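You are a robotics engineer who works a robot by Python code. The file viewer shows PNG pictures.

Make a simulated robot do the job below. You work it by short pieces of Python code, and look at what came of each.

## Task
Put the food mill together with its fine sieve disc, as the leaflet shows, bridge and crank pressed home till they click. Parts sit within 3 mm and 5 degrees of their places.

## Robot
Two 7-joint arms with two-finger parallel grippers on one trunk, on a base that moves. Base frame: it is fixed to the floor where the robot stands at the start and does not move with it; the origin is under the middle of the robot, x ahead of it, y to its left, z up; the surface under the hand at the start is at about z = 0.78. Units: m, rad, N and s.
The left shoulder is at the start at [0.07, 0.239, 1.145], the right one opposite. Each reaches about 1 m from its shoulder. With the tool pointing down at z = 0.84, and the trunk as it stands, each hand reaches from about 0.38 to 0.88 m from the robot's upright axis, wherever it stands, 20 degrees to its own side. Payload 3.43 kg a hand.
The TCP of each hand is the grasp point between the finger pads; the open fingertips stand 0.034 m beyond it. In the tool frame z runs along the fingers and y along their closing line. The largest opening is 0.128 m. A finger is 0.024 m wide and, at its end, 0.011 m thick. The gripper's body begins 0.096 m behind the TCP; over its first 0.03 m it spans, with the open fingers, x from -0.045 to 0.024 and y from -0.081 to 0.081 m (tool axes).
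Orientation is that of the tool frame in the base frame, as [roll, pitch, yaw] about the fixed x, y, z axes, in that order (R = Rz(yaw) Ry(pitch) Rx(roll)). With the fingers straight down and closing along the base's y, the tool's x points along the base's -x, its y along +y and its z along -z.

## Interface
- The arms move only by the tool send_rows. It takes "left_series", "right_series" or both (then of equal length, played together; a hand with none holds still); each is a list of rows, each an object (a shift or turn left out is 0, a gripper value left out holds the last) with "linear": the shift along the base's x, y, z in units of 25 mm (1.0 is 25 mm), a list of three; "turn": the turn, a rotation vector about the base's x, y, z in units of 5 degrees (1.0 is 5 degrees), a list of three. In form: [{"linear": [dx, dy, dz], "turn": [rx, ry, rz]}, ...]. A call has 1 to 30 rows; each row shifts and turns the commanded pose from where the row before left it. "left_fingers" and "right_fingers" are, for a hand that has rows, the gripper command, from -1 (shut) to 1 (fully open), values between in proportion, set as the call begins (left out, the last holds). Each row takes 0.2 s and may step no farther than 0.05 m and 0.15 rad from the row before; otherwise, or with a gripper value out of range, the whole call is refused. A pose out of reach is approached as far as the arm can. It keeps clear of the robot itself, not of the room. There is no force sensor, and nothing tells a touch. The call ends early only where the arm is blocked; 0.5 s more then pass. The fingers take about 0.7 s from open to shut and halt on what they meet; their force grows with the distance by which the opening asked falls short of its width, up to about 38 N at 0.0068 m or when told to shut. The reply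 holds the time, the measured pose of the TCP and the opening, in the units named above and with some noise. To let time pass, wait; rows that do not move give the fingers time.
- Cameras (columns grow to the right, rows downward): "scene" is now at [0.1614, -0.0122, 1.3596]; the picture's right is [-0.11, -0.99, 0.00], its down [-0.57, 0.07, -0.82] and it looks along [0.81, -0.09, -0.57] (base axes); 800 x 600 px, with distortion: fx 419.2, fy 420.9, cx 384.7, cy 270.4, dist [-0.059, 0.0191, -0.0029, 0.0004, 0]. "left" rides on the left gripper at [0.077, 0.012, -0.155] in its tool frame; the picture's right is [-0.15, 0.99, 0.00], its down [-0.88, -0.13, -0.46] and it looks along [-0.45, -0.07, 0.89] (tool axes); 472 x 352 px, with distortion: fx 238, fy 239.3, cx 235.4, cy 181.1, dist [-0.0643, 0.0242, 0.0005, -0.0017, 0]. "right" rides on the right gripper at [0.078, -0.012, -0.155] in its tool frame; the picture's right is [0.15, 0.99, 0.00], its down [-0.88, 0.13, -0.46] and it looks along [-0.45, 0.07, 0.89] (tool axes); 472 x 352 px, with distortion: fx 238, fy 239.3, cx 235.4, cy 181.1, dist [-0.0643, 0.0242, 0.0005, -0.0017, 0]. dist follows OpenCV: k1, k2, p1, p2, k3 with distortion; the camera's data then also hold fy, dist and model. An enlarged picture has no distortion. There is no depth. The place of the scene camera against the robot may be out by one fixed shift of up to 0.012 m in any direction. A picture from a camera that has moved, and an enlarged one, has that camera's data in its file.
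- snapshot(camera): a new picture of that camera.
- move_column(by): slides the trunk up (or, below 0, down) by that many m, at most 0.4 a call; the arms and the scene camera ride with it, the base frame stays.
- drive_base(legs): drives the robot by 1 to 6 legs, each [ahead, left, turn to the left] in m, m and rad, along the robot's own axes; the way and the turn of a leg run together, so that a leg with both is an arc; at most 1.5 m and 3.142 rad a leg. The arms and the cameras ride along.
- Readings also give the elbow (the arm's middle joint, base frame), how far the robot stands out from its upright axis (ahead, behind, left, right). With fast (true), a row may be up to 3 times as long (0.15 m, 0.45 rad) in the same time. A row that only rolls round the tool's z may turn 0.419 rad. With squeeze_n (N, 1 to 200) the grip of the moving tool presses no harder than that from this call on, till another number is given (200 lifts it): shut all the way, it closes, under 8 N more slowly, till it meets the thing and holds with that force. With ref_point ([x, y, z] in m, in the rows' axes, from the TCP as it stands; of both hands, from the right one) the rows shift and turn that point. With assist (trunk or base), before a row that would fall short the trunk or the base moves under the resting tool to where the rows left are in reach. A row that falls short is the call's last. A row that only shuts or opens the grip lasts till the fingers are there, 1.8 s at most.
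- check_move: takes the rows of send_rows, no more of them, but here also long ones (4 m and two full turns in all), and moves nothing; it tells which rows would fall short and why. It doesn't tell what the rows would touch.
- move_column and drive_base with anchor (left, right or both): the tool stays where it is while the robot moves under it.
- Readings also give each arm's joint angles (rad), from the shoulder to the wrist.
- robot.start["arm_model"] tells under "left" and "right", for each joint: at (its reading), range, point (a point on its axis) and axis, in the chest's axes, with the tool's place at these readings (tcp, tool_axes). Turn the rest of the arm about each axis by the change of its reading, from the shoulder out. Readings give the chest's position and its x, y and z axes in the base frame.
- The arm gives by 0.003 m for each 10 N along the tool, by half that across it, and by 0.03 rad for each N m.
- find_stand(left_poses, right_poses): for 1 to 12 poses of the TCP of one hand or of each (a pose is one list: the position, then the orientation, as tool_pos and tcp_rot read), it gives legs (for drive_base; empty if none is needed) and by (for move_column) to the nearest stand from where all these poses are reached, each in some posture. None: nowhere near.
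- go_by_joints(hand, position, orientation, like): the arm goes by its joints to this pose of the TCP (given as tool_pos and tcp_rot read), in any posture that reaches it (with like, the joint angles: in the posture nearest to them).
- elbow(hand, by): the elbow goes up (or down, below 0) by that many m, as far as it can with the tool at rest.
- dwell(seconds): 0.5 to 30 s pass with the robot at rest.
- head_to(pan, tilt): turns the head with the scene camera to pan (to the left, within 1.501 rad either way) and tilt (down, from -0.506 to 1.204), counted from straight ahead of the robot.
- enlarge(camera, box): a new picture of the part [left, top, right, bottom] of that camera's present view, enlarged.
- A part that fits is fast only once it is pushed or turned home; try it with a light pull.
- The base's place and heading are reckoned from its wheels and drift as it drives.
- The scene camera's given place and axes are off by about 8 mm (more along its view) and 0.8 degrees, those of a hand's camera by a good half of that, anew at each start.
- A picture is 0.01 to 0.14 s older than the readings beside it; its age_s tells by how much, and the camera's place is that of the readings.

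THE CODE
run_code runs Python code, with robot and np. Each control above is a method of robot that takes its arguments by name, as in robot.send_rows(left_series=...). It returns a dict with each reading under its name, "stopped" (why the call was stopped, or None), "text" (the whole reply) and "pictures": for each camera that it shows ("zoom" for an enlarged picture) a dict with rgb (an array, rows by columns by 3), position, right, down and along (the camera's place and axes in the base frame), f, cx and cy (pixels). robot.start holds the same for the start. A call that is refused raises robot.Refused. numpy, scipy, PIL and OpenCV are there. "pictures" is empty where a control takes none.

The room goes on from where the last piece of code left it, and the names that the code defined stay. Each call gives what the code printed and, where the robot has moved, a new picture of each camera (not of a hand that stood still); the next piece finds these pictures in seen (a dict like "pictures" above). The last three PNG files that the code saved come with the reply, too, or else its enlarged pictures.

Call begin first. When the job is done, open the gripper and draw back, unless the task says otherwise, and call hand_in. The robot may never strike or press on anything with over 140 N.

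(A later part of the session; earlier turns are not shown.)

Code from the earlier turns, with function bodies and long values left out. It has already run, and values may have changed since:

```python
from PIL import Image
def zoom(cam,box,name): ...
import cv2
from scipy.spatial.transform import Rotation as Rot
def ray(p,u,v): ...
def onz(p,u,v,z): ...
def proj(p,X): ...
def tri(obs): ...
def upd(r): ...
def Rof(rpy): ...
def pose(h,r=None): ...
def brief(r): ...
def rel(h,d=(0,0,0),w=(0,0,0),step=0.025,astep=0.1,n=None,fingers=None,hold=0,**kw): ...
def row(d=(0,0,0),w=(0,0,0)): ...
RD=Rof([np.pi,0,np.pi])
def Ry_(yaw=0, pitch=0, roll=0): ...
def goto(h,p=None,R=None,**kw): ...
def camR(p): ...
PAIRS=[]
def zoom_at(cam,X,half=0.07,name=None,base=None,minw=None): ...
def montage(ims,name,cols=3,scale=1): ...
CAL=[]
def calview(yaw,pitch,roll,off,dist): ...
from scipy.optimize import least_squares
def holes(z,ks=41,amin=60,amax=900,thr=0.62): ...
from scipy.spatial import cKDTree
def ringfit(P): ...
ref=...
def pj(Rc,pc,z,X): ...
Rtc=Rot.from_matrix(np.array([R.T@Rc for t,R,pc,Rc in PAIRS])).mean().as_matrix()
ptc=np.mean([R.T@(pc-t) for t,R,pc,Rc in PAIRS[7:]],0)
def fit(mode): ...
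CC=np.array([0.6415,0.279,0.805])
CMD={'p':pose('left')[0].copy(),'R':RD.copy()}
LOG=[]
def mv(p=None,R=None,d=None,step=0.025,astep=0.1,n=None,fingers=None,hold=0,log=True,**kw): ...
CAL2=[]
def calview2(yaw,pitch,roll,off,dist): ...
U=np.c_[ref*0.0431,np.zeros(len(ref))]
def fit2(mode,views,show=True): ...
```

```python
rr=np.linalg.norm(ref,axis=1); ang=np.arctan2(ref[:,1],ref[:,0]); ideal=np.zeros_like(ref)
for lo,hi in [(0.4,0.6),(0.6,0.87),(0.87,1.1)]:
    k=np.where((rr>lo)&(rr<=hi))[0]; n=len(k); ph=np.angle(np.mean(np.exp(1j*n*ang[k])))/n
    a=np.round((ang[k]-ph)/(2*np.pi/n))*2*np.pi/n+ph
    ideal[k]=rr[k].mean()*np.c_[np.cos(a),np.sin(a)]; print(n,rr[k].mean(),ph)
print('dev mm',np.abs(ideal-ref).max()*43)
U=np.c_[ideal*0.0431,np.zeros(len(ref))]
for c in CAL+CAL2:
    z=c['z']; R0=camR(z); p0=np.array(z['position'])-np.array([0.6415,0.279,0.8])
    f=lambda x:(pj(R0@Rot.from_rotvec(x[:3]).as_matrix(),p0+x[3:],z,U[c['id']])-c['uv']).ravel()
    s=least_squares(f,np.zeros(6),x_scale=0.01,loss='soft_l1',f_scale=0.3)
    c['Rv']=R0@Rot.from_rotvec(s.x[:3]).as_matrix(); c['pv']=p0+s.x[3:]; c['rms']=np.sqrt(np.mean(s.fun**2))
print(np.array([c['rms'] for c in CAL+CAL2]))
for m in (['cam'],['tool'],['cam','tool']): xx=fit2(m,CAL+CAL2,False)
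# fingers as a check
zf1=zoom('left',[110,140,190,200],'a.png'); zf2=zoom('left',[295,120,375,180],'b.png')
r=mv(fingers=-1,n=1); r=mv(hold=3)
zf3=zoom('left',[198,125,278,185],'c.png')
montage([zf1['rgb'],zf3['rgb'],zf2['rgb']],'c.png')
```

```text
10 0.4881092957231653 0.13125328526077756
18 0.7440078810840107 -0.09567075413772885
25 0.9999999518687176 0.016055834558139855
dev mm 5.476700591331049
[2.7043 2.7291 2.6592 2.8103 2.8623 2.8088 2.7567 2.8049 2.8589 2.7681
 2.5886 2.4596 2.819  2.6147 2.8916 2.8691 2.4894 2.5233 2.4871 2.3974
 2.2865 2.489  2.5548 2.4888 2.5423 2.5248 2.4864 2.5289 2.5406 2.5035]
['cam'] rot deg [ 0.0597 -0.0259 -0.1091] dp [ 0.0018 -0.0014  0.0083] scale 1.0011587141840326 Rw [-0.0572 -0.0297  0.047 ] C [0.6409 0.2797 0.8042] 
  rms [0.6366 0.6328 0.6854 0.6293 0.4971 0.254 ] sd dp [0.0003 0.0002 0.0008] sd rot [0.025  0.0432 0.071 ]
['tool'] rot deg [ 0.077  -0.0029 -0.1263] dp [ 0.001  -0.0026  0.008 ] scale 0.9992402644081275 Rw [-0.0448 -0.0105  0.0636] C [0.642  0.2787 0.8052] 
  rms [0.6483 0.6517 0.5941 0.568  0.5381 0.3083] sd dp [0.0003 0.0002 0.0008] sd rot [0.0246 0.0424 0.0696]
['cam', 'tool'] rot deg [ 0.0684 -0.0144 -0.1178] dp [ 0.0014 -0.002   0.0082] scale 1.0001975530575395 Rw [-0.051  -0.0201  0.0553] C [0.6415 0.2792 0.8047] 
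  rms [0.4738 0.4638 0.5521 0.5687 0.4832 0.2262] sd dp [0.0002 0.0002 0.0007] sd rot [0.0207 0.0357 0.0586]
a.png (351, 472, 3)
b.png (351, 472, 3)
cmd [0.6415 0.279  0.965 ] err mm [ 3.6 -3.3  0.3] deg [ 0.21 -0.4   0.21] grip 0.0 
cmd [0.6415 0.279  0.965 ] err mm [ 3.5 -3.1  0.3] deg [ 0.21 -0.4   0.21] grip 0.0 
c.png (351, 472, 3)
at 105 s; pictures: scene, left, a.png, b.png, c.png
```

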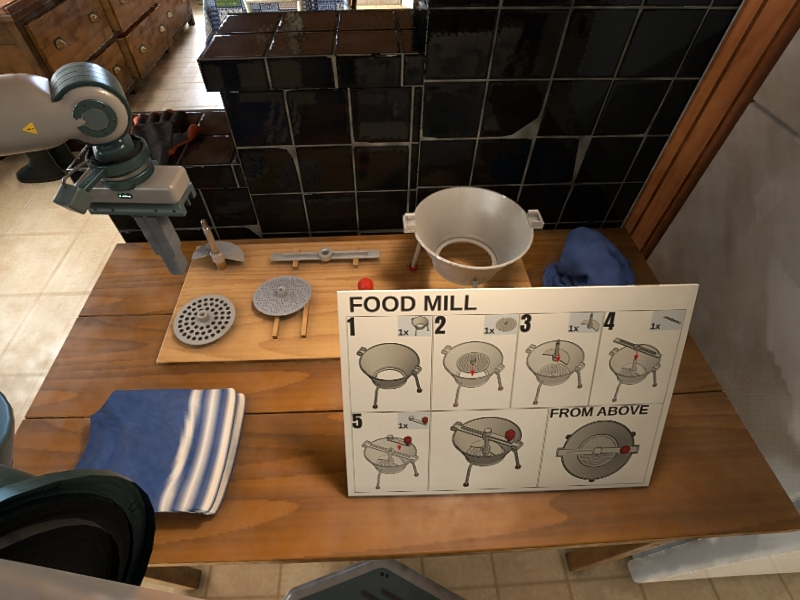

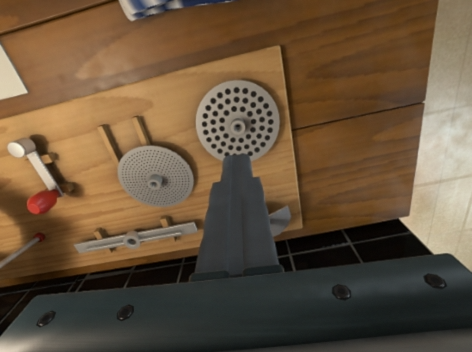

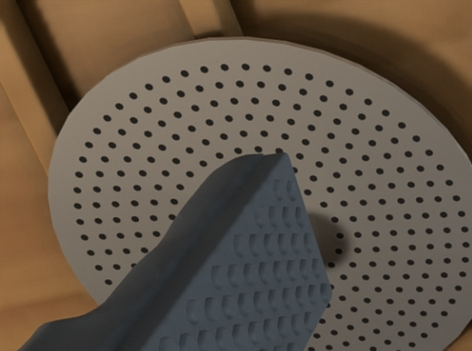

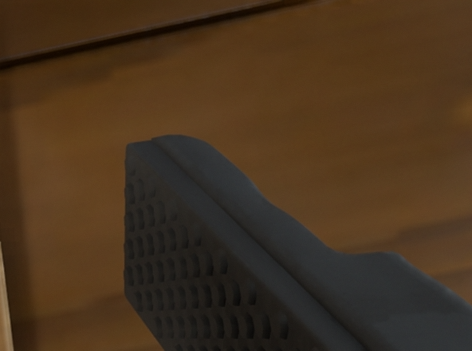

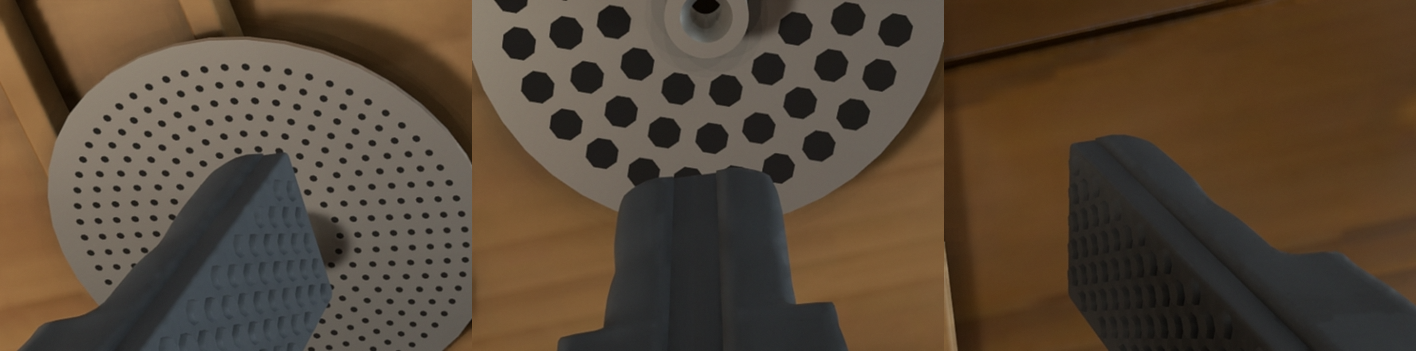

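```python
for lo,hi,n in [(0.4,0.6,11),(0.6,0.87,18),(0.87,1.1,25)]:
    k=np.where((rr>lo)&(rr<=hi))[0]; ph=np.angle(np.mean(np.exp(1j*n*ang[k])))/n
    a=np.round((ang[k]-ph)/(2*np.pi/n))*2*np.pi/n+ph
    ideal[k]=rr[k].mean()*np.c_[np.cos(a),np.sin(a)]; print(n,rr[k].mean(),ph,np.abs(ideal[k]-ref[k]).max()*43)
U=np.c_[ideal*0.0431,np.zeros(len(ref))]
for c in CAL+CAL2:
    z=c['z']; R0=camR(z); p0=np.array(z['position'])-np.array([0.6415,0.279,0.8])
    f=lambda x:(pj(R0@Rot.from_rotvec(x[:3]).as_matrix(),p0+x[3:],z,U[c['id']])-c['uv']).ravel()
    s=least_squares(f,np.zeros(6),x_scale=0.01,loss='soft_l1',f_scale=0.3)
    c['Rv']=R0@Rot.from_rotvec(s.x[:3]).as_matrix(); c['pv']=p0+s.x[3:]; c['rms']=np.sqrt(np.mean(s.fun**2))
print(np.array([c['rms'] for c in CAL+CAL2]))
for m in (['cam'],['tool'],['cam','tool']): xx=fit2(m,CAL+CAL2,False)
RTC=Rtc@Rot.from_rotvec(xx[:3]).as_matrix(); PTC=ptc+xx[3:6]
def intool(p):
    q=dict(p); q['position']=PTC; q['right'],q['down'],q['along']=RTC.T; return q
for z,uvs in [(zf1,[(286,153),(331,290)]),(zf2,[(126,146),(124,290)]),(zf3,[(223,175)])]:
    for uv in uvs: print(onz(intool(z),*uv,0.034))
```

```text
11 0.4881092957231653 0.24527943954532025 3.961930161643732
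18 0.7440078810840107 -0.09567075413772885 0.04593294372418277
25 0.9999999518687176 0.016055834558139855 0.036960454244084895
[2.3494 2.391  2.3385 2.4016 2.4121 2.392  2.1046 2.4319 2.3639 2.2924
 2.229  2.2513 2.4089 2.2978 2.4068 2.4187 2.1813 2.1679 1.9739 2.1025
 2.1073 2.2132 2.1316 1.8092 2.1974 2.1362 2.1699 2.1401 2.149  2.1755]
['cam'] rot deg [ 0.0053 -0.0227 -0.008 ] dp [ 0.0021 -0.0015  0.0083] scale 1.0012431687699188 Rw [ 0.1035 -0.0072 -0.0379] C [0.6409 0.2798 0.8043] 
  rms [0.6227 0.6344 0.6404 0.4933 0.3758 0.2539] sd dp [0.0002 0.0002 0.0007] sd rot [0.0228 0.0395 0.0648]
['tool'] rot deg [ 0.0226  0.0006 -0.0258] dp [ 0.0013 -0.0026  0.008 ] scale 0.9993297790774255 Rw [ 0.1158  0.012  -0.0206] C [0.642  0.2787 0.8052] 
  rms [0.6222 0.6556 0.5324 0.4005 0.4225 0.2995] sd dp [0.0002 0.0002 0.0007] sd rot [0.022  0.038  0.0624]
['cam', 'tool'] rot deg [ 0.014  -0.011  -0.0169] dp [ 0.0017 -0.0021  0.0082] scale 1.0002845221503953 Rw [ 0.1097  0.0024 -0.0292] C [0.6414 0.2792 0.8047] 
  rms [0.4463 0.4677 0.4901 0.4073 0.3536 0.2202] sd dp [0.0002 0.0002 0.0006] sd rot [0.0178 0.0307 0.0504]
[ 0.0113 -0.065   0.034 ]
[-0.0115 -0.0648  0.034 ]
[0.011  0.0657 0.034 ]
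[-0.0113  0.0657  0.034 ]
[0.0115 0.0004 0.034 ]
at 105 s; pictures: none, as the robot has not moved
```

```python
RTC=Rtc.copy(); PTC=ptc+np.array([0.0017,-0.0024,0.0085])
def toolpose(z):
    Rm=camR(z)@Rtc.T; t1=np.array(z['position'])-Rm@ptc
    t2,R2=pose('left')
    return (t1+t2)/2, Rot.from_matrix(np.array([Rm,R2])).mean().as_matrix()
def cal(z):
    t,R=toolpose(z); q=dict(z); q['position']=t+R@PTC; q['right'],q['down'],q['along']=(R@RTC).T; q['t']=t; q['R']=R; return q
def look(X,half=0.06,name=None):
    full=cal(robot.snapshot(camera='left')['pictures']['left'])
    return cal(zoom_at('left',X,half,base=full,name=name))
def now():
    return toolpose(robot.snapshot(camera='left')['pictures']['left'])
# re-centre my tracked command on the mean offset
off=np.mean([t-p for p,R,t,Rm in LOG[-10:]],0); offR=Rot.from_matrix(np.array([Rm@R.T for p,R,t,Rm in LOG[-3:]])).mean().as_matrix()
CMD['p']=CMD['p']+off; CMD['R']=offR@CMD['R']
r=mv(fingers=1,n=1)
FD=onz(cal(seen['left']),156,177,0.812); print(FD)
V={'fd':[]}
for yaw,pitch,roll in [(0,0,0),(90,0,0),(0,-20,0),(90,20,0)]:
    R=Ry_(yaw,pitch,roll)
    mv(FD-R@np.array([0,0,0.125]),R,hold=1)
    V['fd'].append(look(FD,0.062))
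montage([z['rgb'] for z in V['fd']],'a.png',cols=2,scale=1.5)
```

```text
cmd [0.6446 0.2763 0.966 ] err mm [ 0.2 -0.8 -0.7] deg [-0.    0.06 -0.08] grip 0.1282 
[0.6951 0.1545 0.812 ]
cmd [0.6951 0.1545 0.937 ] err mm [ 0.6 -0.1  0.6] deg [-0.02  0.23 -0.26] grip 0.1282 
cmd [0.6951 0.1545 0.937 ] err mm [-1.  -1.3  0.3] deg [ 0.06  0.15 -0.36] grip 0.1282 
cmd [0.6523 0.1545 0.9295] err mm [-1.  -0.7 -0.5] deg [-0.09  0.   -0.35] grip 0.1282 
cmd [0.6951 0.1972 0.9295] err mm [ 1.3 -1.3 -1. ] deg [ 0.   -0.09 -0.1 ] grip 0.1282
at 120 s; pictures: scene, left, a.png
```

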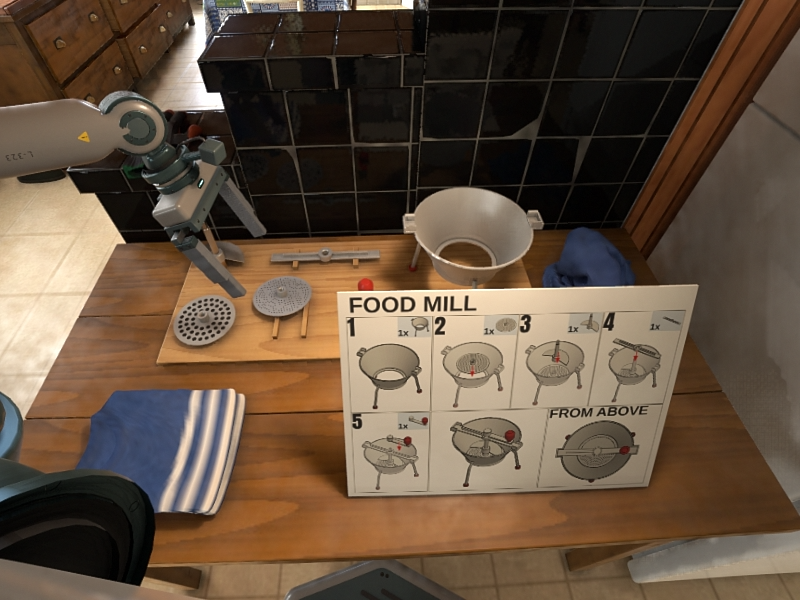

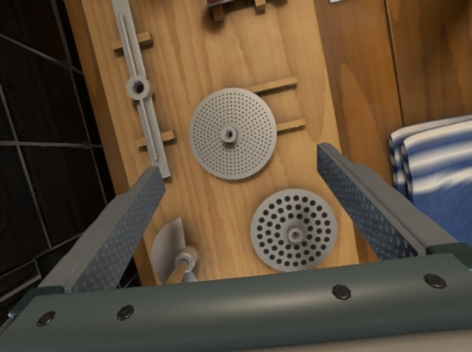

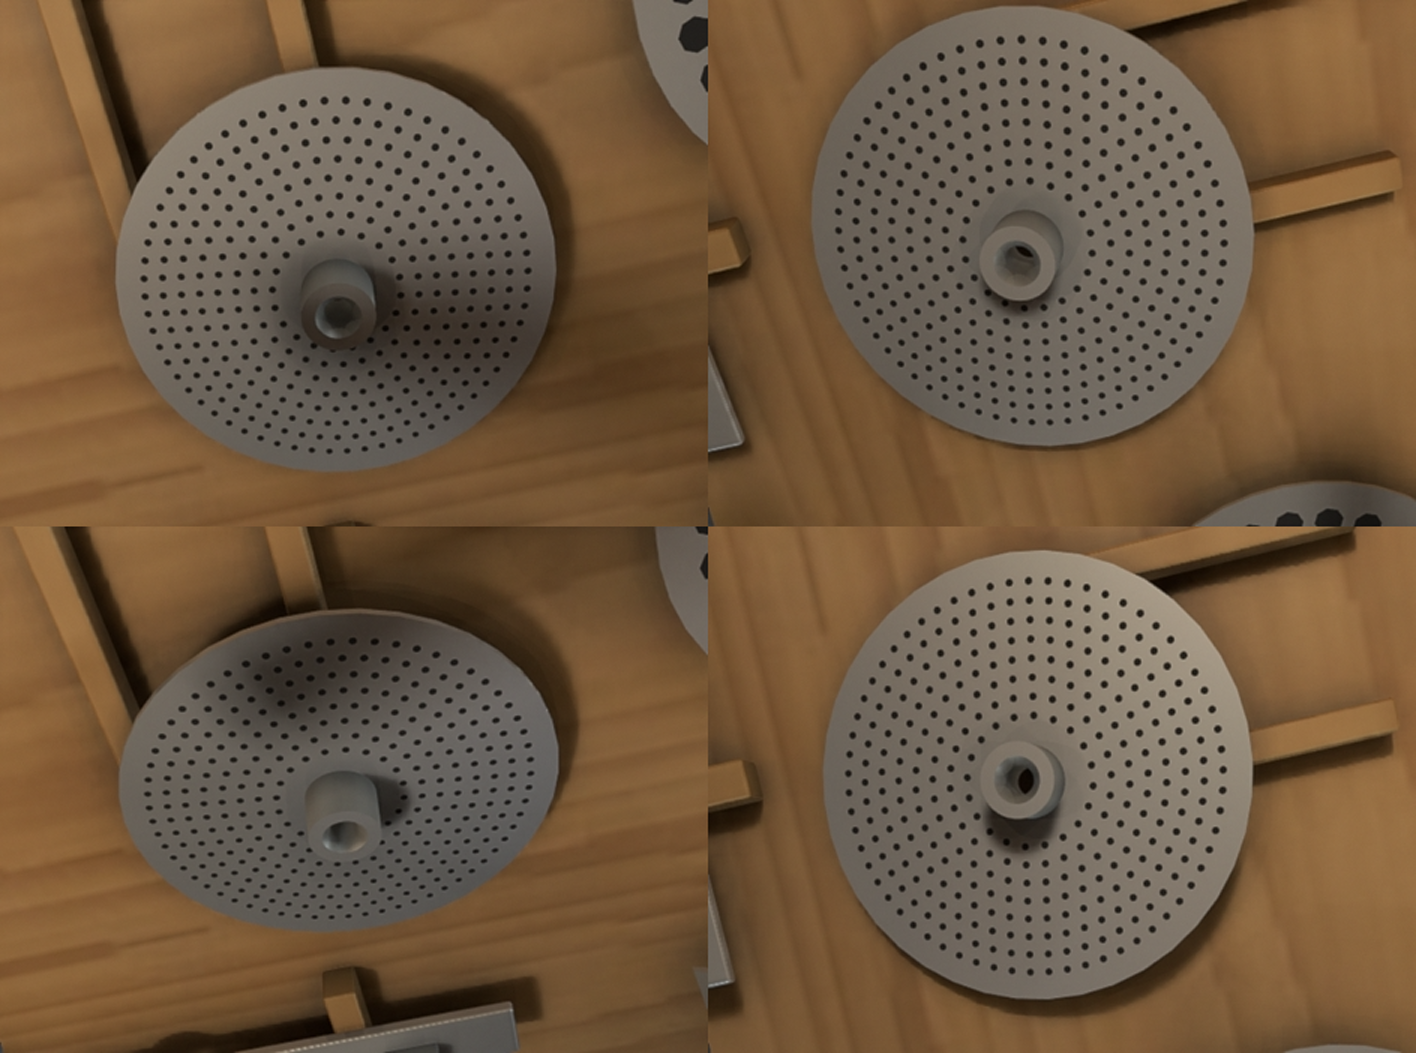

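```python
def rays(z,uv):
    uv=np.atleast_2d(np.array(uv,float))
    d=np.array(z['along'])+np.outer((uv[:,0]-z['cx'])/z['f'],z['right'])+np.outer((uv[:,1]-z['cy'])/z['f'],z['down'])
    return np.array(z['position']),d
def onplane(z,uv,C,n):
    o,d=rays(z,uv); s=((C-o)@n)/(d@n); return o+d*s[:,None]
def nrm(a,b): n=np.array([a,b,1.]); return n/np.linalg.norm(n)
def fine_holes(z,**k): return holes(z,ks=13,amin=5,amax=90,thr=0.7)
def outer_ring(uv):
    # RANSAC ellipse on hull points
    keep=uv.copy()
    dd,_=cKDTree(uv).query(uv,k=4); keep=uv[dd[:,3]<2.2*np.median(dd[:,3])]
    # biggest cluster
    from scipy.sparse.csgraph import connected_components
    G=cKDTree(keep).sparse_distance_matrix(cKDTree(keep),1.6*np.median(dd[:,3])); n,l=connected_components(G); keep=keep[l==np.bincount(l).argmax()]
    h=cv2.convexHull(keep.astype(np.float32))[:,0]
    return keep,h
for z in V['fd']:
    z['all'],z['hull']=outer_ring(fine_holes(z)); print(len(z['all']),len(z['hull']))
def res(x):
    n=nrm(*x[3:5]); out=[]
    for i,z in enumerate(V['fd']):
        C=x[:3]+x[6+3*i:9+3*i]
        out.append((np.linalg.norm(onplane(z,z['hull'],C,n)-C,axis=1)-x[5])/0.00005)
    return np.r_[np.concatenate(out),x[6:]/0.0005]
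s=least_squares(res,np.r_[FD,0.15,0,0.045,np.zeros(12)],x_scale=0.001,loss='soft_l1')
FDC=s.x[:3]; FDN=nrm(*s.x[3:5]); print(FDC,FDN,np.degrees(np.arccos(FDN[2])),s.x[5],s.x[6:].reshape(-1,3),np.median(np.abs(s.fun)))
z=V['fd'][3]; C=FDC+s.x[15:18]; rad=np.sort(np.linalg.norm(onplane(z,z['all'],C,FDN)-C,axis=1)); br=np.where(np.diff(rad)>0.001)[0]
RINGS=[(round(float(a.mean()),5),len(a)) for a in np.split(rad,br+1)]; print(RINGS)
hub=tri([(V['fd'][0],339/1.5,316/1.5),(V['fd'][1],(1017-708)/1.5,263/1.5),(V['fd'][2],344/1.5,(834-526.5)/1.5),(V['fd'][3],(1018-708)/1.5,(781-526.5)/1.5)]); print(hub,hub[0]-FDC,(hub[0]-FDC)@FDN)
print('disc dia',np.linalg.norm(np.diff(onplane(z,[((824-708)/1.5,(775-526.5)/1.5),((1253-708)/1.5,(775-526.5)/1.5)],C,FDN),axis=0)))
print('hub dia',np.linalg.norm(np.diff(onplane(z,[((980-708)/1.5,(781-526.5)/1.5),((1056-708)/1.5,(781-526.5)/1.5)],hub[0],FDN),axis=0)),np.linalg.norm(np.diff(onplane(z,[((995-708)/1.5,(781-526.5)/1.5),((1041-708)/1.5,(781-526.5)/1.5)],hub[0],FDN),axis=0)))
```

```text
325 61
323 62
320 62
329 62
[0.7027 0.15   0.8041] [0.1583 0.0116 0.9873] 9.133839794547361 0.04736245767996201 [[-0.     -0.0004  0.0007]
 [ 0.      0.0003  0.0003]
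 [-0.0002  0.0002 -0.0012]
 [ 0.0002 -0.0001 -0.0002]] 0.5017840529000783
[(0.01239, 1), (0.01595, 20), (0.02043, 26), (0.02493, 32), (0.02941, 38), (0.0339, 44), (0.03839, 50), (0.04286, 56), (0.04736, 62)]
(array([0.7048, 0.1504, 0.8156]), [0.0007, 0.0006, 0.0005, 0.0001]) [0.0021 0.0004 0.0115] 0.011718262608832816
disc dia 0.10824299265010687
hub dia 0.018497970335217603 0.011195814786992579
at 120 s; pictures: none, as the robot has not moved
```

```python
mv([0.68,0.2,0.99],Ry_(20,0,0))
mv([0.70,0.29,0.98],Ry_(0,-15,0),hold=1)
f1=cal(robot.snapshot(camera='left')['pictures']['left'])
PD=np.array([0.775,0.293,0.86])
V['pad']=[look(PD,0.075)]
mv([0.70,0.22,0.96],Ry_(50,-25,0),hold=1)
V['pad'].append(look(PD,0.075))
mv([0.765,0.293,1.02],Ry_(0,0,0),hold=1)
V['pad'].append(look(PD,0.075))
V['pad'].append(look(PD+[0,0,0.05],0.03))
f2=cal(robot.snapshot(camera='left')['pictures']['left'])
montage([z['rgb'] for z in V['pad']],'a.png',cols=2,scale=1.5)
Image.fromarray(f1['rgb']).save('b.png')
```

```text
cmd [0.68 0.2  0.99] err mm [-0.7 -1.3  1.3] deg [-0.2   0.11 -0.2 ] grip 0.1282 
cmd [0.7  0.29 0.98] err mm [-3.   1.5  1.4] deg [-0.03  0.33 -0.27] grip 0.1282 
cmd [0.7  0.22 0.96] err mm [-2.7  0.1  1.7] deg [-0.26 -0.1  -0.17] grip 0.1282 
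cmd [0.765 0.293 1.02 ] err mm [-1.7 -0.2  1.1] deg [-0.21  0.06 -0.38] grip 0.1282
at 130 s; pictures: scene, left, a.png, b.png
```

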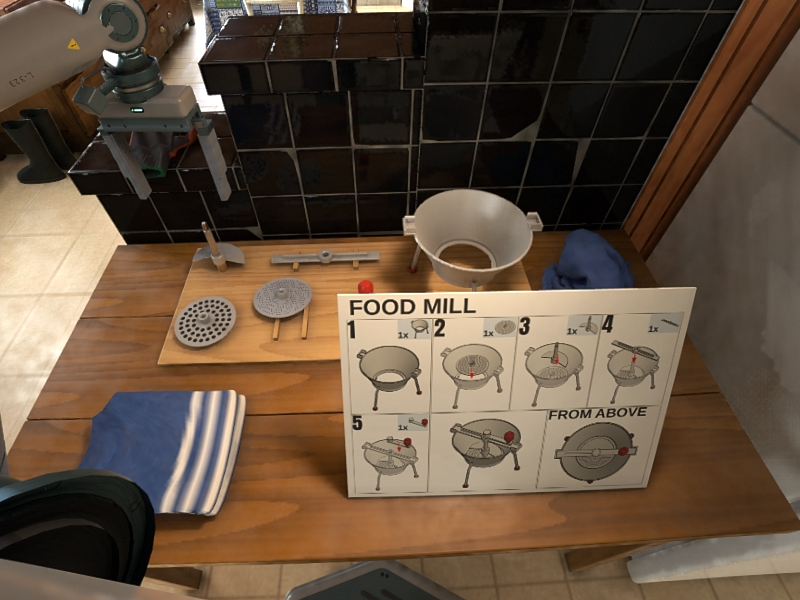

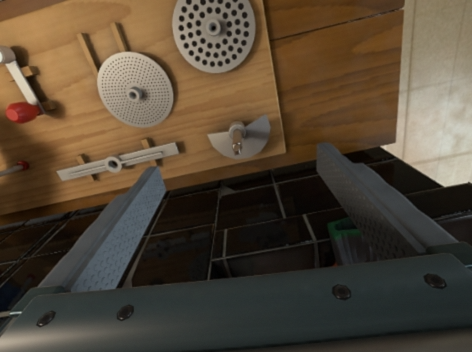

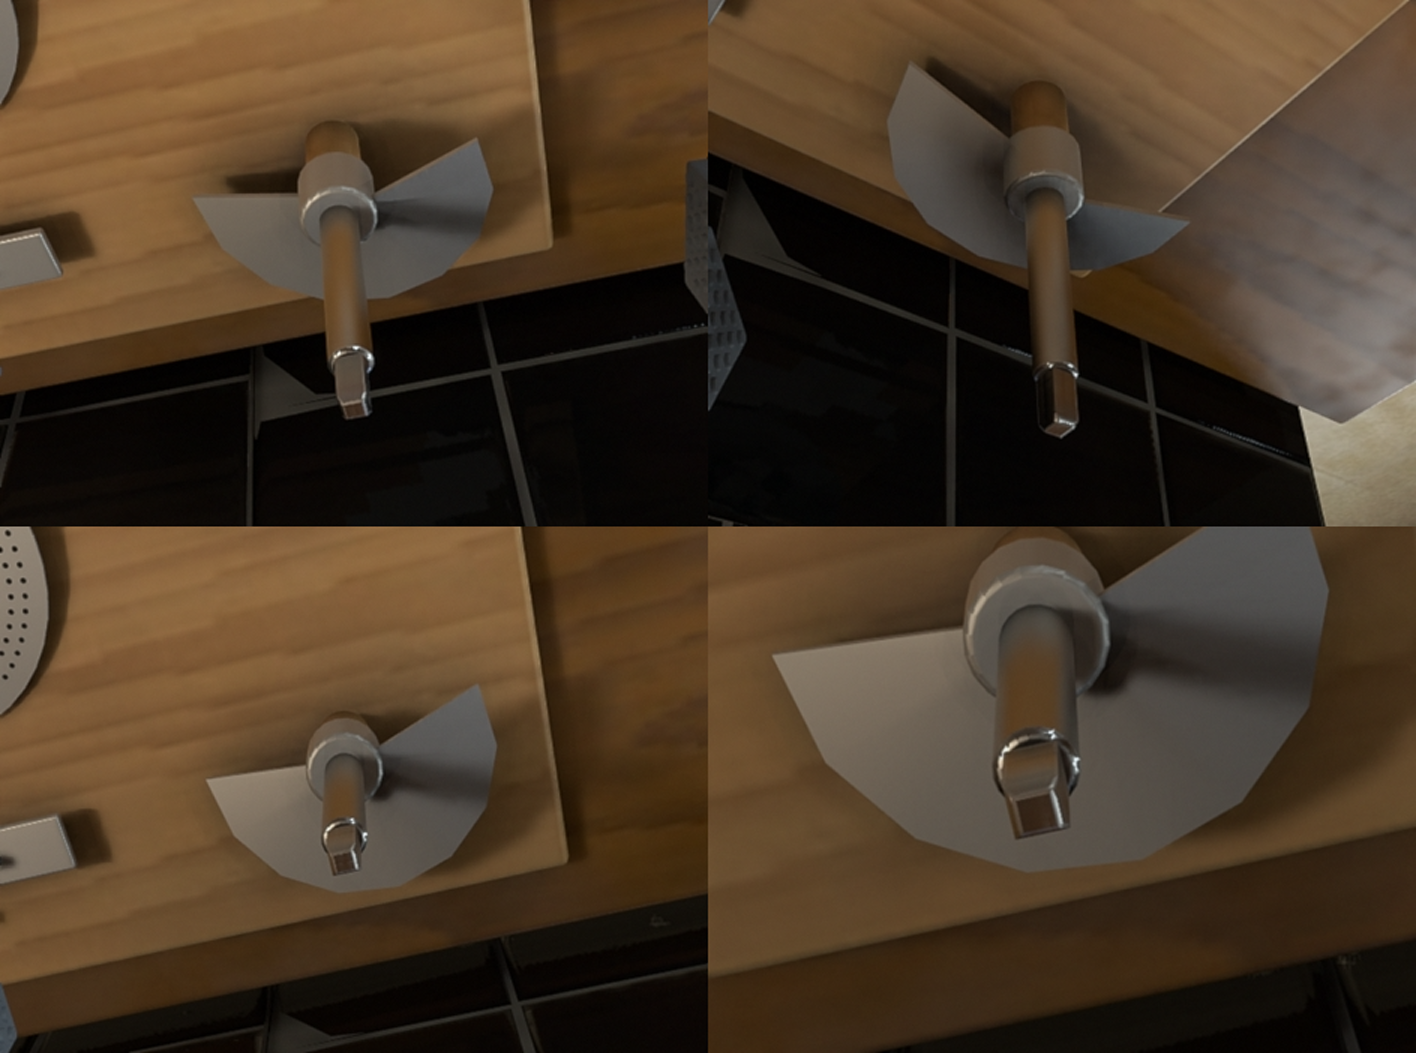

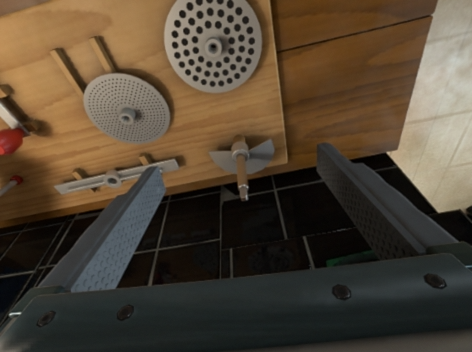

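```python
def M(views,U,Vv,cols=2,s=1.5):
    h,w=views[0]['rgb'].shape[:2]
    u=(U+0.5)/s-0.5; v=(Vv+0.5)/s-0.5; i=int(v//h)*cols+int(u//w)
    return (views[i],u%w,v%h)
def T(views,*pts,cols=2,s=1.5): return tri([M(views,*p,cols=cols,s=s) for p in pts])
P=V['pad']
print('tip',T(P,(356,411),(1061,428),(345,863),(1038,814)))
print('shoulder',T(P,(351,363),(1056,380),(344,837),(1036,768)))
print('hub top',T(P,(339,215),(1044,200),(345,767),(1037,634)))
print('blade low end',T(P,(193,197),(910,63),(206,779),(773,655)))
print('blade high end',T(P,(476,139),(1190,222),(479,685)))
print('board corner',T(P,(552,245),(1087,276),(567,862)))
print('tile cross',T(P,(498,372),(1151,408),(517,993)))
print('tile cross2',T(P,(250,379),(950,329),(268,1040)))
z=P[3]
for zz in (0.912,):
    q=np.array([onz(*M(P,*p),zz) for p in [(1013,799),(1054,792),(1060,828),(1018,835)]]); print(q,np.linalg.norm(np.roll(q,-1,0)-q,axis=1),np.degrees(np.arctan2(*(np.roll(q,-1,0)-q)[:,1::-1].T)))
BR=np.array([0.795,0.08,0.815])
mv([0.72,0.16,1.0],Ry_(0,-10,0))
V['br']=[]
for p,R in [([0.72,0.08,0.95],Ry_(0,-15,0)),([0.74,0.16,0.95],Ry_(-25,-15,0)),([0.775,0.11,0.97],Ry_(0,0,0))]:
    mv(p,R,hold=1); V['br'].append(look(BR,0.09))
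V['br'].append(look(BR,0.03))
montage([z['rgb'] for z in V['br']],'a.png',cols=2,scale=1.5)
```

```text
tip (array([0.7761, 0.2902, 0.9158]), [0.0006, 0.0004, 0.0001, 0.0002])
shoulder (array([0.7752, 0.2901, 0.9005]), [0.0004, 0.0012, 0.0006, 0.0002])
hub top (array([0.7751, 0.2904, 0.8349]), [0.0005, 0.0016, 0.0008, 0.0003])
blade low end (array([0.7797, 0.2423, 0.8055]), [0.0005, 0.0005, 0.0004, 0.0002])
blade high end (array([0.7564, 0.3339, 0.8331]), [0.0003, 0.0006, 0.0004])
board corner (array([0.8332, 0.3642, 0.7907]), [0.0001, 0.0003, 0.0004])
tile cross (array([0.808 , 0.3354, 0.8862]), [0.0077, 0.0195, 0.0231])
tile cross2 (array([0.8131, 0.2636, 0.8804]), [0.0143, 0.0159, 0.0254])
[[0.7747 0.2871 0.912 ]
 [0.7746 0.2925 0.912 ]
 [0.7796 0.2926 0.912 ]
 [0.7797 0.287  0.912 ]] [0.0054 0.005  0.0056 0.005 ] [ 91.5629   0.662  -88.5863 178.6697]
cmd [0.72 0.16 1.  ] err mm [-0.9 -0.9  0.4] deg [-0.2   0.2  -0.18] grip 0.1282 
cmd [0.72 0.08 0.95] err mm [-2.4 -3.2  0.1] deg [ 0.03 -0.01 -0.25] grip 0.1282 
cmd [0.74 0.16 0.95] err mm [-2.2 -1.7  0.3] deg [-0.01  0.31  0.06] grip 0.1282 
cmd [0.775 0.11  0.97 ] err mm [-2.8 -0.6  2.3] deg [ 0.09  0.23 -0.21] grip 0.1282
at 138 s; pictures: scene, left, a.png
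```

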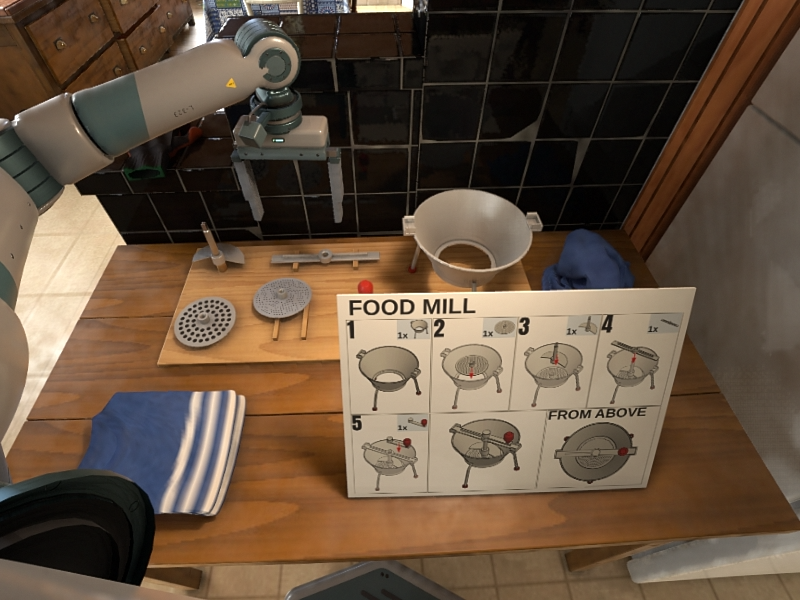

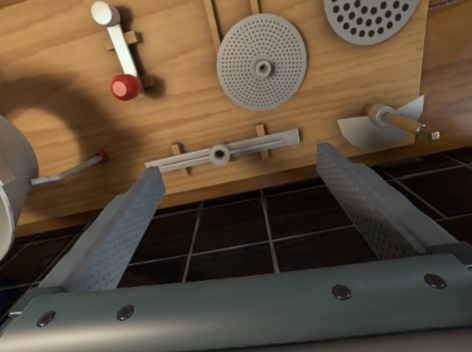

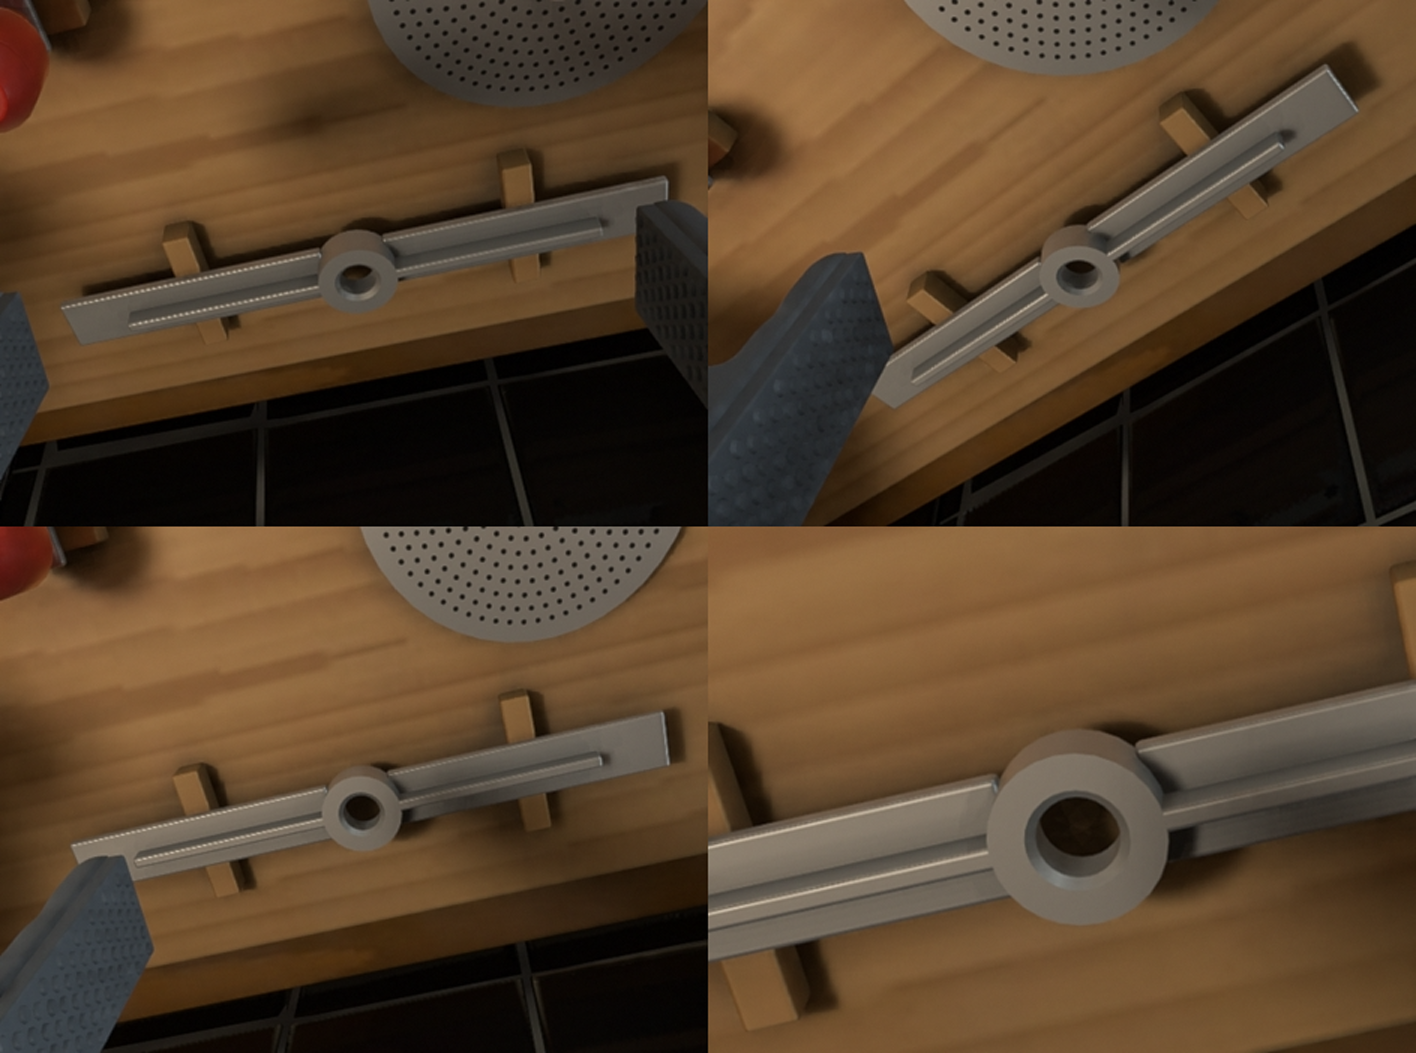

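```python
B=V['br']
print('hub',T(B,(358,283),(1079,277),(362,813),(1077,839)))
print('L near',T(B,(667,179),(1326,66),(664,712)))
print('L far',T(B,(1358,109),(668,764)))
print('R near',T(B,(61,307),(72,846)))
print('R far',T(B,(81,345),(894,408)))
print('rib L',T(B,(601,232),(1281,147),(601,760)))
print('rib R',T(B,(131,326),(912,380),(138,863)))
print('stick top corner',T(B,(504,168),(1161,113),(502,700)))
print('tile cross',T(B,(262,429),(965,513),(290,1018)))
print('tile cross',T(B,(494,384),(1126,423),(526,976)))
for a,b in [((987,839),(1168,839)),((1024,839),(1130,839)),((1040,826),(1120,826))]:
    print(np.linalg.norm(onz(*M(B,*a),0.816)-onz(*M(B,*b),0.816)))
CK=np.array([0.655,-0.012,0.82])
V['ck']=[]
for p,R in [([0.68,0.10,0.96],Ry_(90,25,0)),([0.70,0.06,0.97],Ry_(90,15,0)),([0.70,0.08,0.96],Ry_(140,0,-20))]:
    print(R[:,2],np.array(p)+R@PTC)
```

```text
hub (array([0.8022, 0.0814, 0.8162]), [0.0003, 0.0007, 0.0002, 0.0003])
L near (array([0.784 , 0.1892, 0.8071]), [0.0002, 0.0009, 0.0009])
L far (array([0.8039, 0.1905, 0.8052]), [0.0006, 0.0006])
R near (array([ 0.8031, -0.0283,  0.8051]), [0.0, 0.0])
R far (array([ 0.8195, -0.0256,  0.8081]), [0.0004, 0.0004])
rib L (array([0.7952, 0.1655, 0.8165]), [0.0001, 0.0004, 0.0004])
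rib R (array([ 0.8087, -0.0026,  0.8145]), [0.0004, 0.0015, 0.0011])
stick top corner (array([0.7736, 0.1357, 0.8   ]), [0.0011, 0.0017, 0.0007])
tile cross (array([0.8108, 0.0501, 0.8942]), [0.0157, 0.012, 0.0226])
tile cross (array([0.7997, 0.1171, 0.9019]), [0.0176, 0.0119, 0.0243])
0.027831609657010748
0.016299169485204688
0.012264790751786162
[-0.     -0.4226 -0.9063] [0.6701 0.0899 1.1266]
[-0.     -0.2588 -0.9659] [0.6901 0.0211 1.1323]
[ 0.2198  0.262  -0.9397] [ 0.7228 -0.0167  1.0945]
at 138 s; pictures: none, as the robot has not moved
```

```python
print('wall',T(B,(262,429),(1126,423),(290,1018)),T(B,(494,384),(1323,316),(526,976)))
mv([0.72,0.11,1.10],Ry_(0,0,0))
r=mv([0.69,-0.02,1.10],Ry_(0,0,0),hold=1); print(r['left_elbow'])
V['ck']=[look(CK,0.06)]; g1=cal(robot.snapshot(camera='left')['pictures']['left'])
r=mv([0.735,-0.19,1.10],Ry_(0,0,0),hold=1); print(r['left_elbow'],r['left_joint angles'])
BW=np.array([0.735,-0.19,0.97])
g2=cal(robot.snapshot(camera='left')['pictures']['left'])
V['bw']=[look(BW,0.10)]
montage([V['ck'][0]['rgb'],V['bw'][0]['rgb'],g1['rgb'][:351],g2['rgb'][:351]],'a.png',cols=2,scale=1.5)
```

```text
wall (array([0.905 , 0.0284, 0.7815]), [0.0012, 0.0004, 0.0009]) (array([0.8986, 0.1336, 0.7802]), [0.0007, 0.0004, 0.0004])
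cmd [0.72 0.11 1.1 ] err mm [0.  0.5 3.2] deg [ 0.09  0.23 -0.32] grip 0.1282 
cmd [ 0.69 -0.02  1.1 ] err mm [-3.5 -0.4  0.8] deg [-0.02  0.17 -0.21] grip 0.1282 
[0.6353, 0.3074, 1.2692]
cmd [ 0.735 -0.19   1.1  ] err mm [-2.9 -1.   2.6] deg [-0.03  0.17 -0.21] grip 0.1282 
[0.6662, 0.1396, 1.2755] [1.649, 0.468, -1.426, 1.51, -1.51, 1.751, -1.672]
at 144 s; pictures: scene, left, a.png
```

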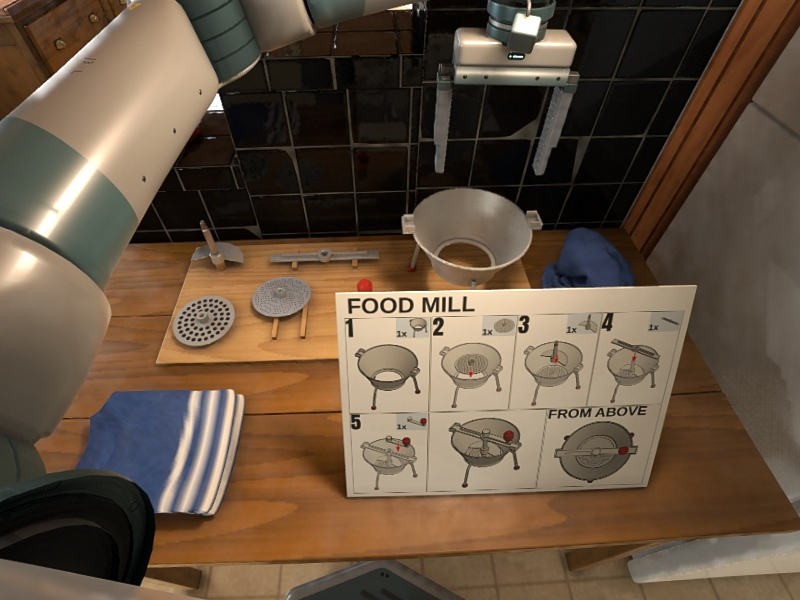

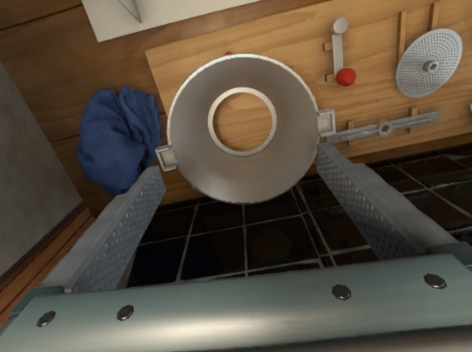

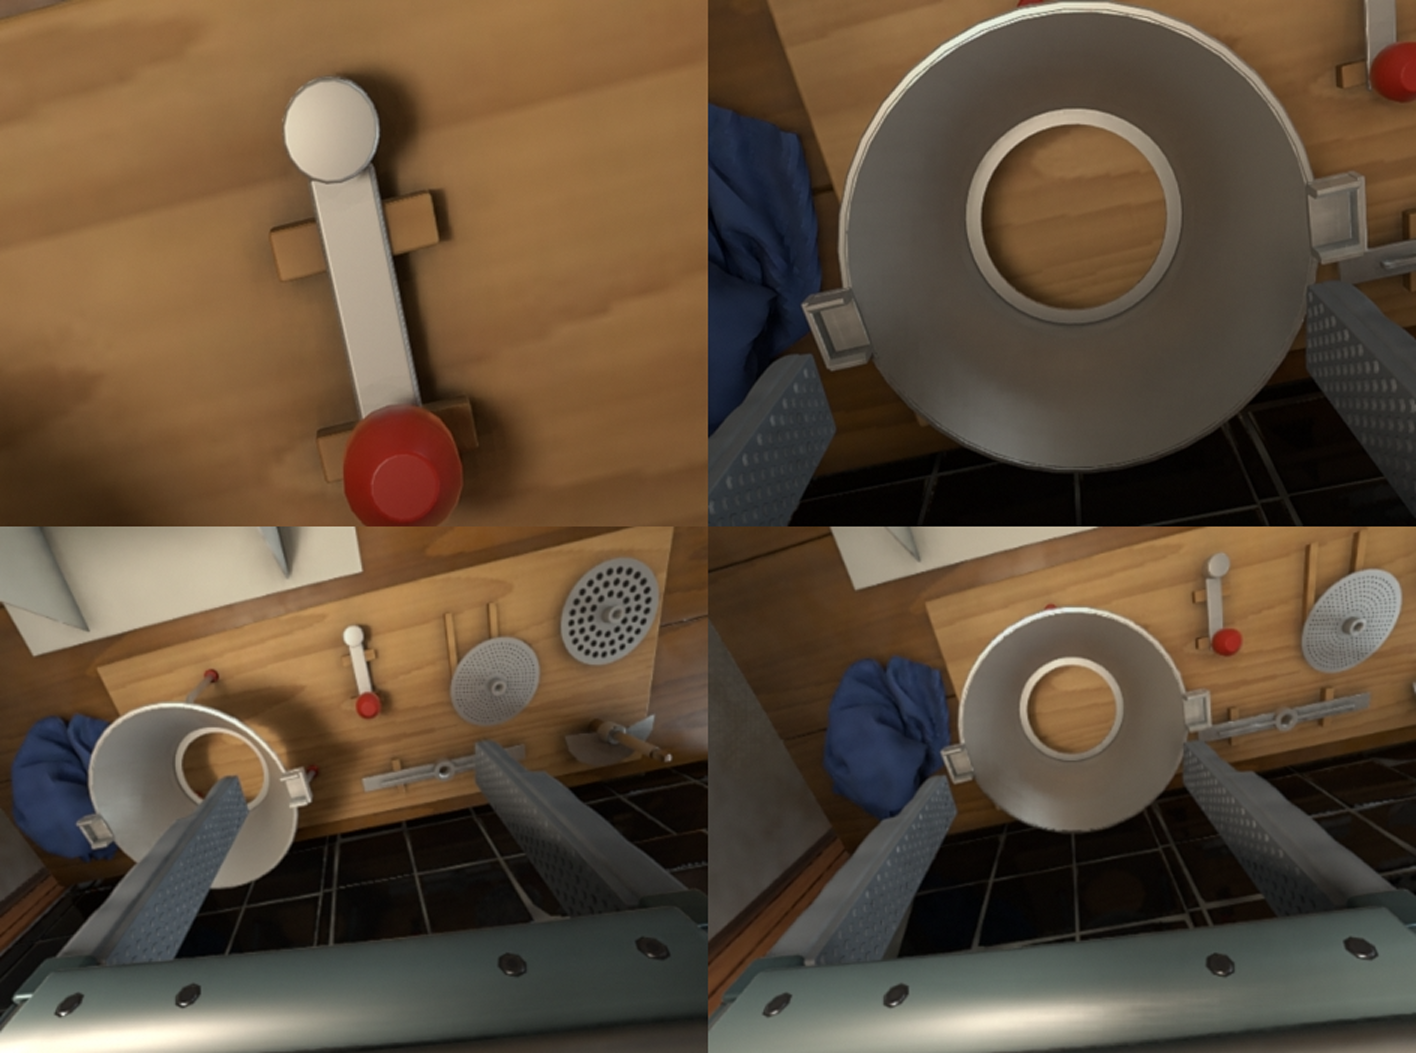

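```python
EL=onz(V['bw'][0],(1338-708)/1.5,218/1.5,0.97); ER=onz(V['bw'][0],(838-708)/1.5,330/1.5,0.97); print(EL,ER)
BB=np.array([0.735,-0.192,0.885])
V['ledge']=[look(BB,0.062)]; V['el']=[look(EL,0.02)]; V['er']=[look(ER,0.02)]
for p,R in [([0.72,-0.19,1.08],Ry_(60,0,0)),([0.735,-0.20,1.08],Ry_(120,0,0)),([0.72,-0.19,1.09],Ry_(180,0,0))]:
    r=mv(p,R,hold=1); print(r['left_elbow'],r['left_joint angles'])
    V['ledge'].append(look(BB,0.062)); V['el'].append(look(EL,0.02)); V['er'].append(look(ER,0.02)); V['bw'].append(look(BW,0.11))
montage([z['rgb'] for z in V['ledge']],'a.png',cols=2,scale=1.5)
montage([z['rgb'] for z in V['el']],'b.png',cols=2,scale=1.5)
montage([z['rgb'] for z in V['er']],'c.png',cols=2,scale=1.5)
```

```text
[ 0.7319 -0.084   0.97  ] [ 0.7478 -0.2832  0.97  ]
cmd [ 0.72 -0.19  1.08] err mm [-1.8  0.4  1.5] deg [ 0.05  0.08 -0.49] grip 0.1282 
[0.665, 0.1433, 1.2684] [1.628, 0.48, -1.447, 1.569, -1.52, 1.719, -0.588]
cmd [ 0.735 -0.2    1.08 ] err mm [-1.2 -0.4  2.7] deg [ 0.28 -0.14 -0.22] grip 0.1282 
[0.6653, 0.1298, 1.2709] [1.637, 0.447, -1.459, 1.491, -1.525, 1.716, 0.417]
cmd [ 0.72 -0.19  1.09] err mm [-3.5  1.7  2.2] deg [ 0.38  0.11 -0.57] grip 0.1282 
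[0.6663, 0.1428, 1.2845] [1.67, 0.476, -1.485, 1.566, -1.484, 1.707, 1.506]
at 153 s; pictures: scene, left, a.png, b.png, c.png
```

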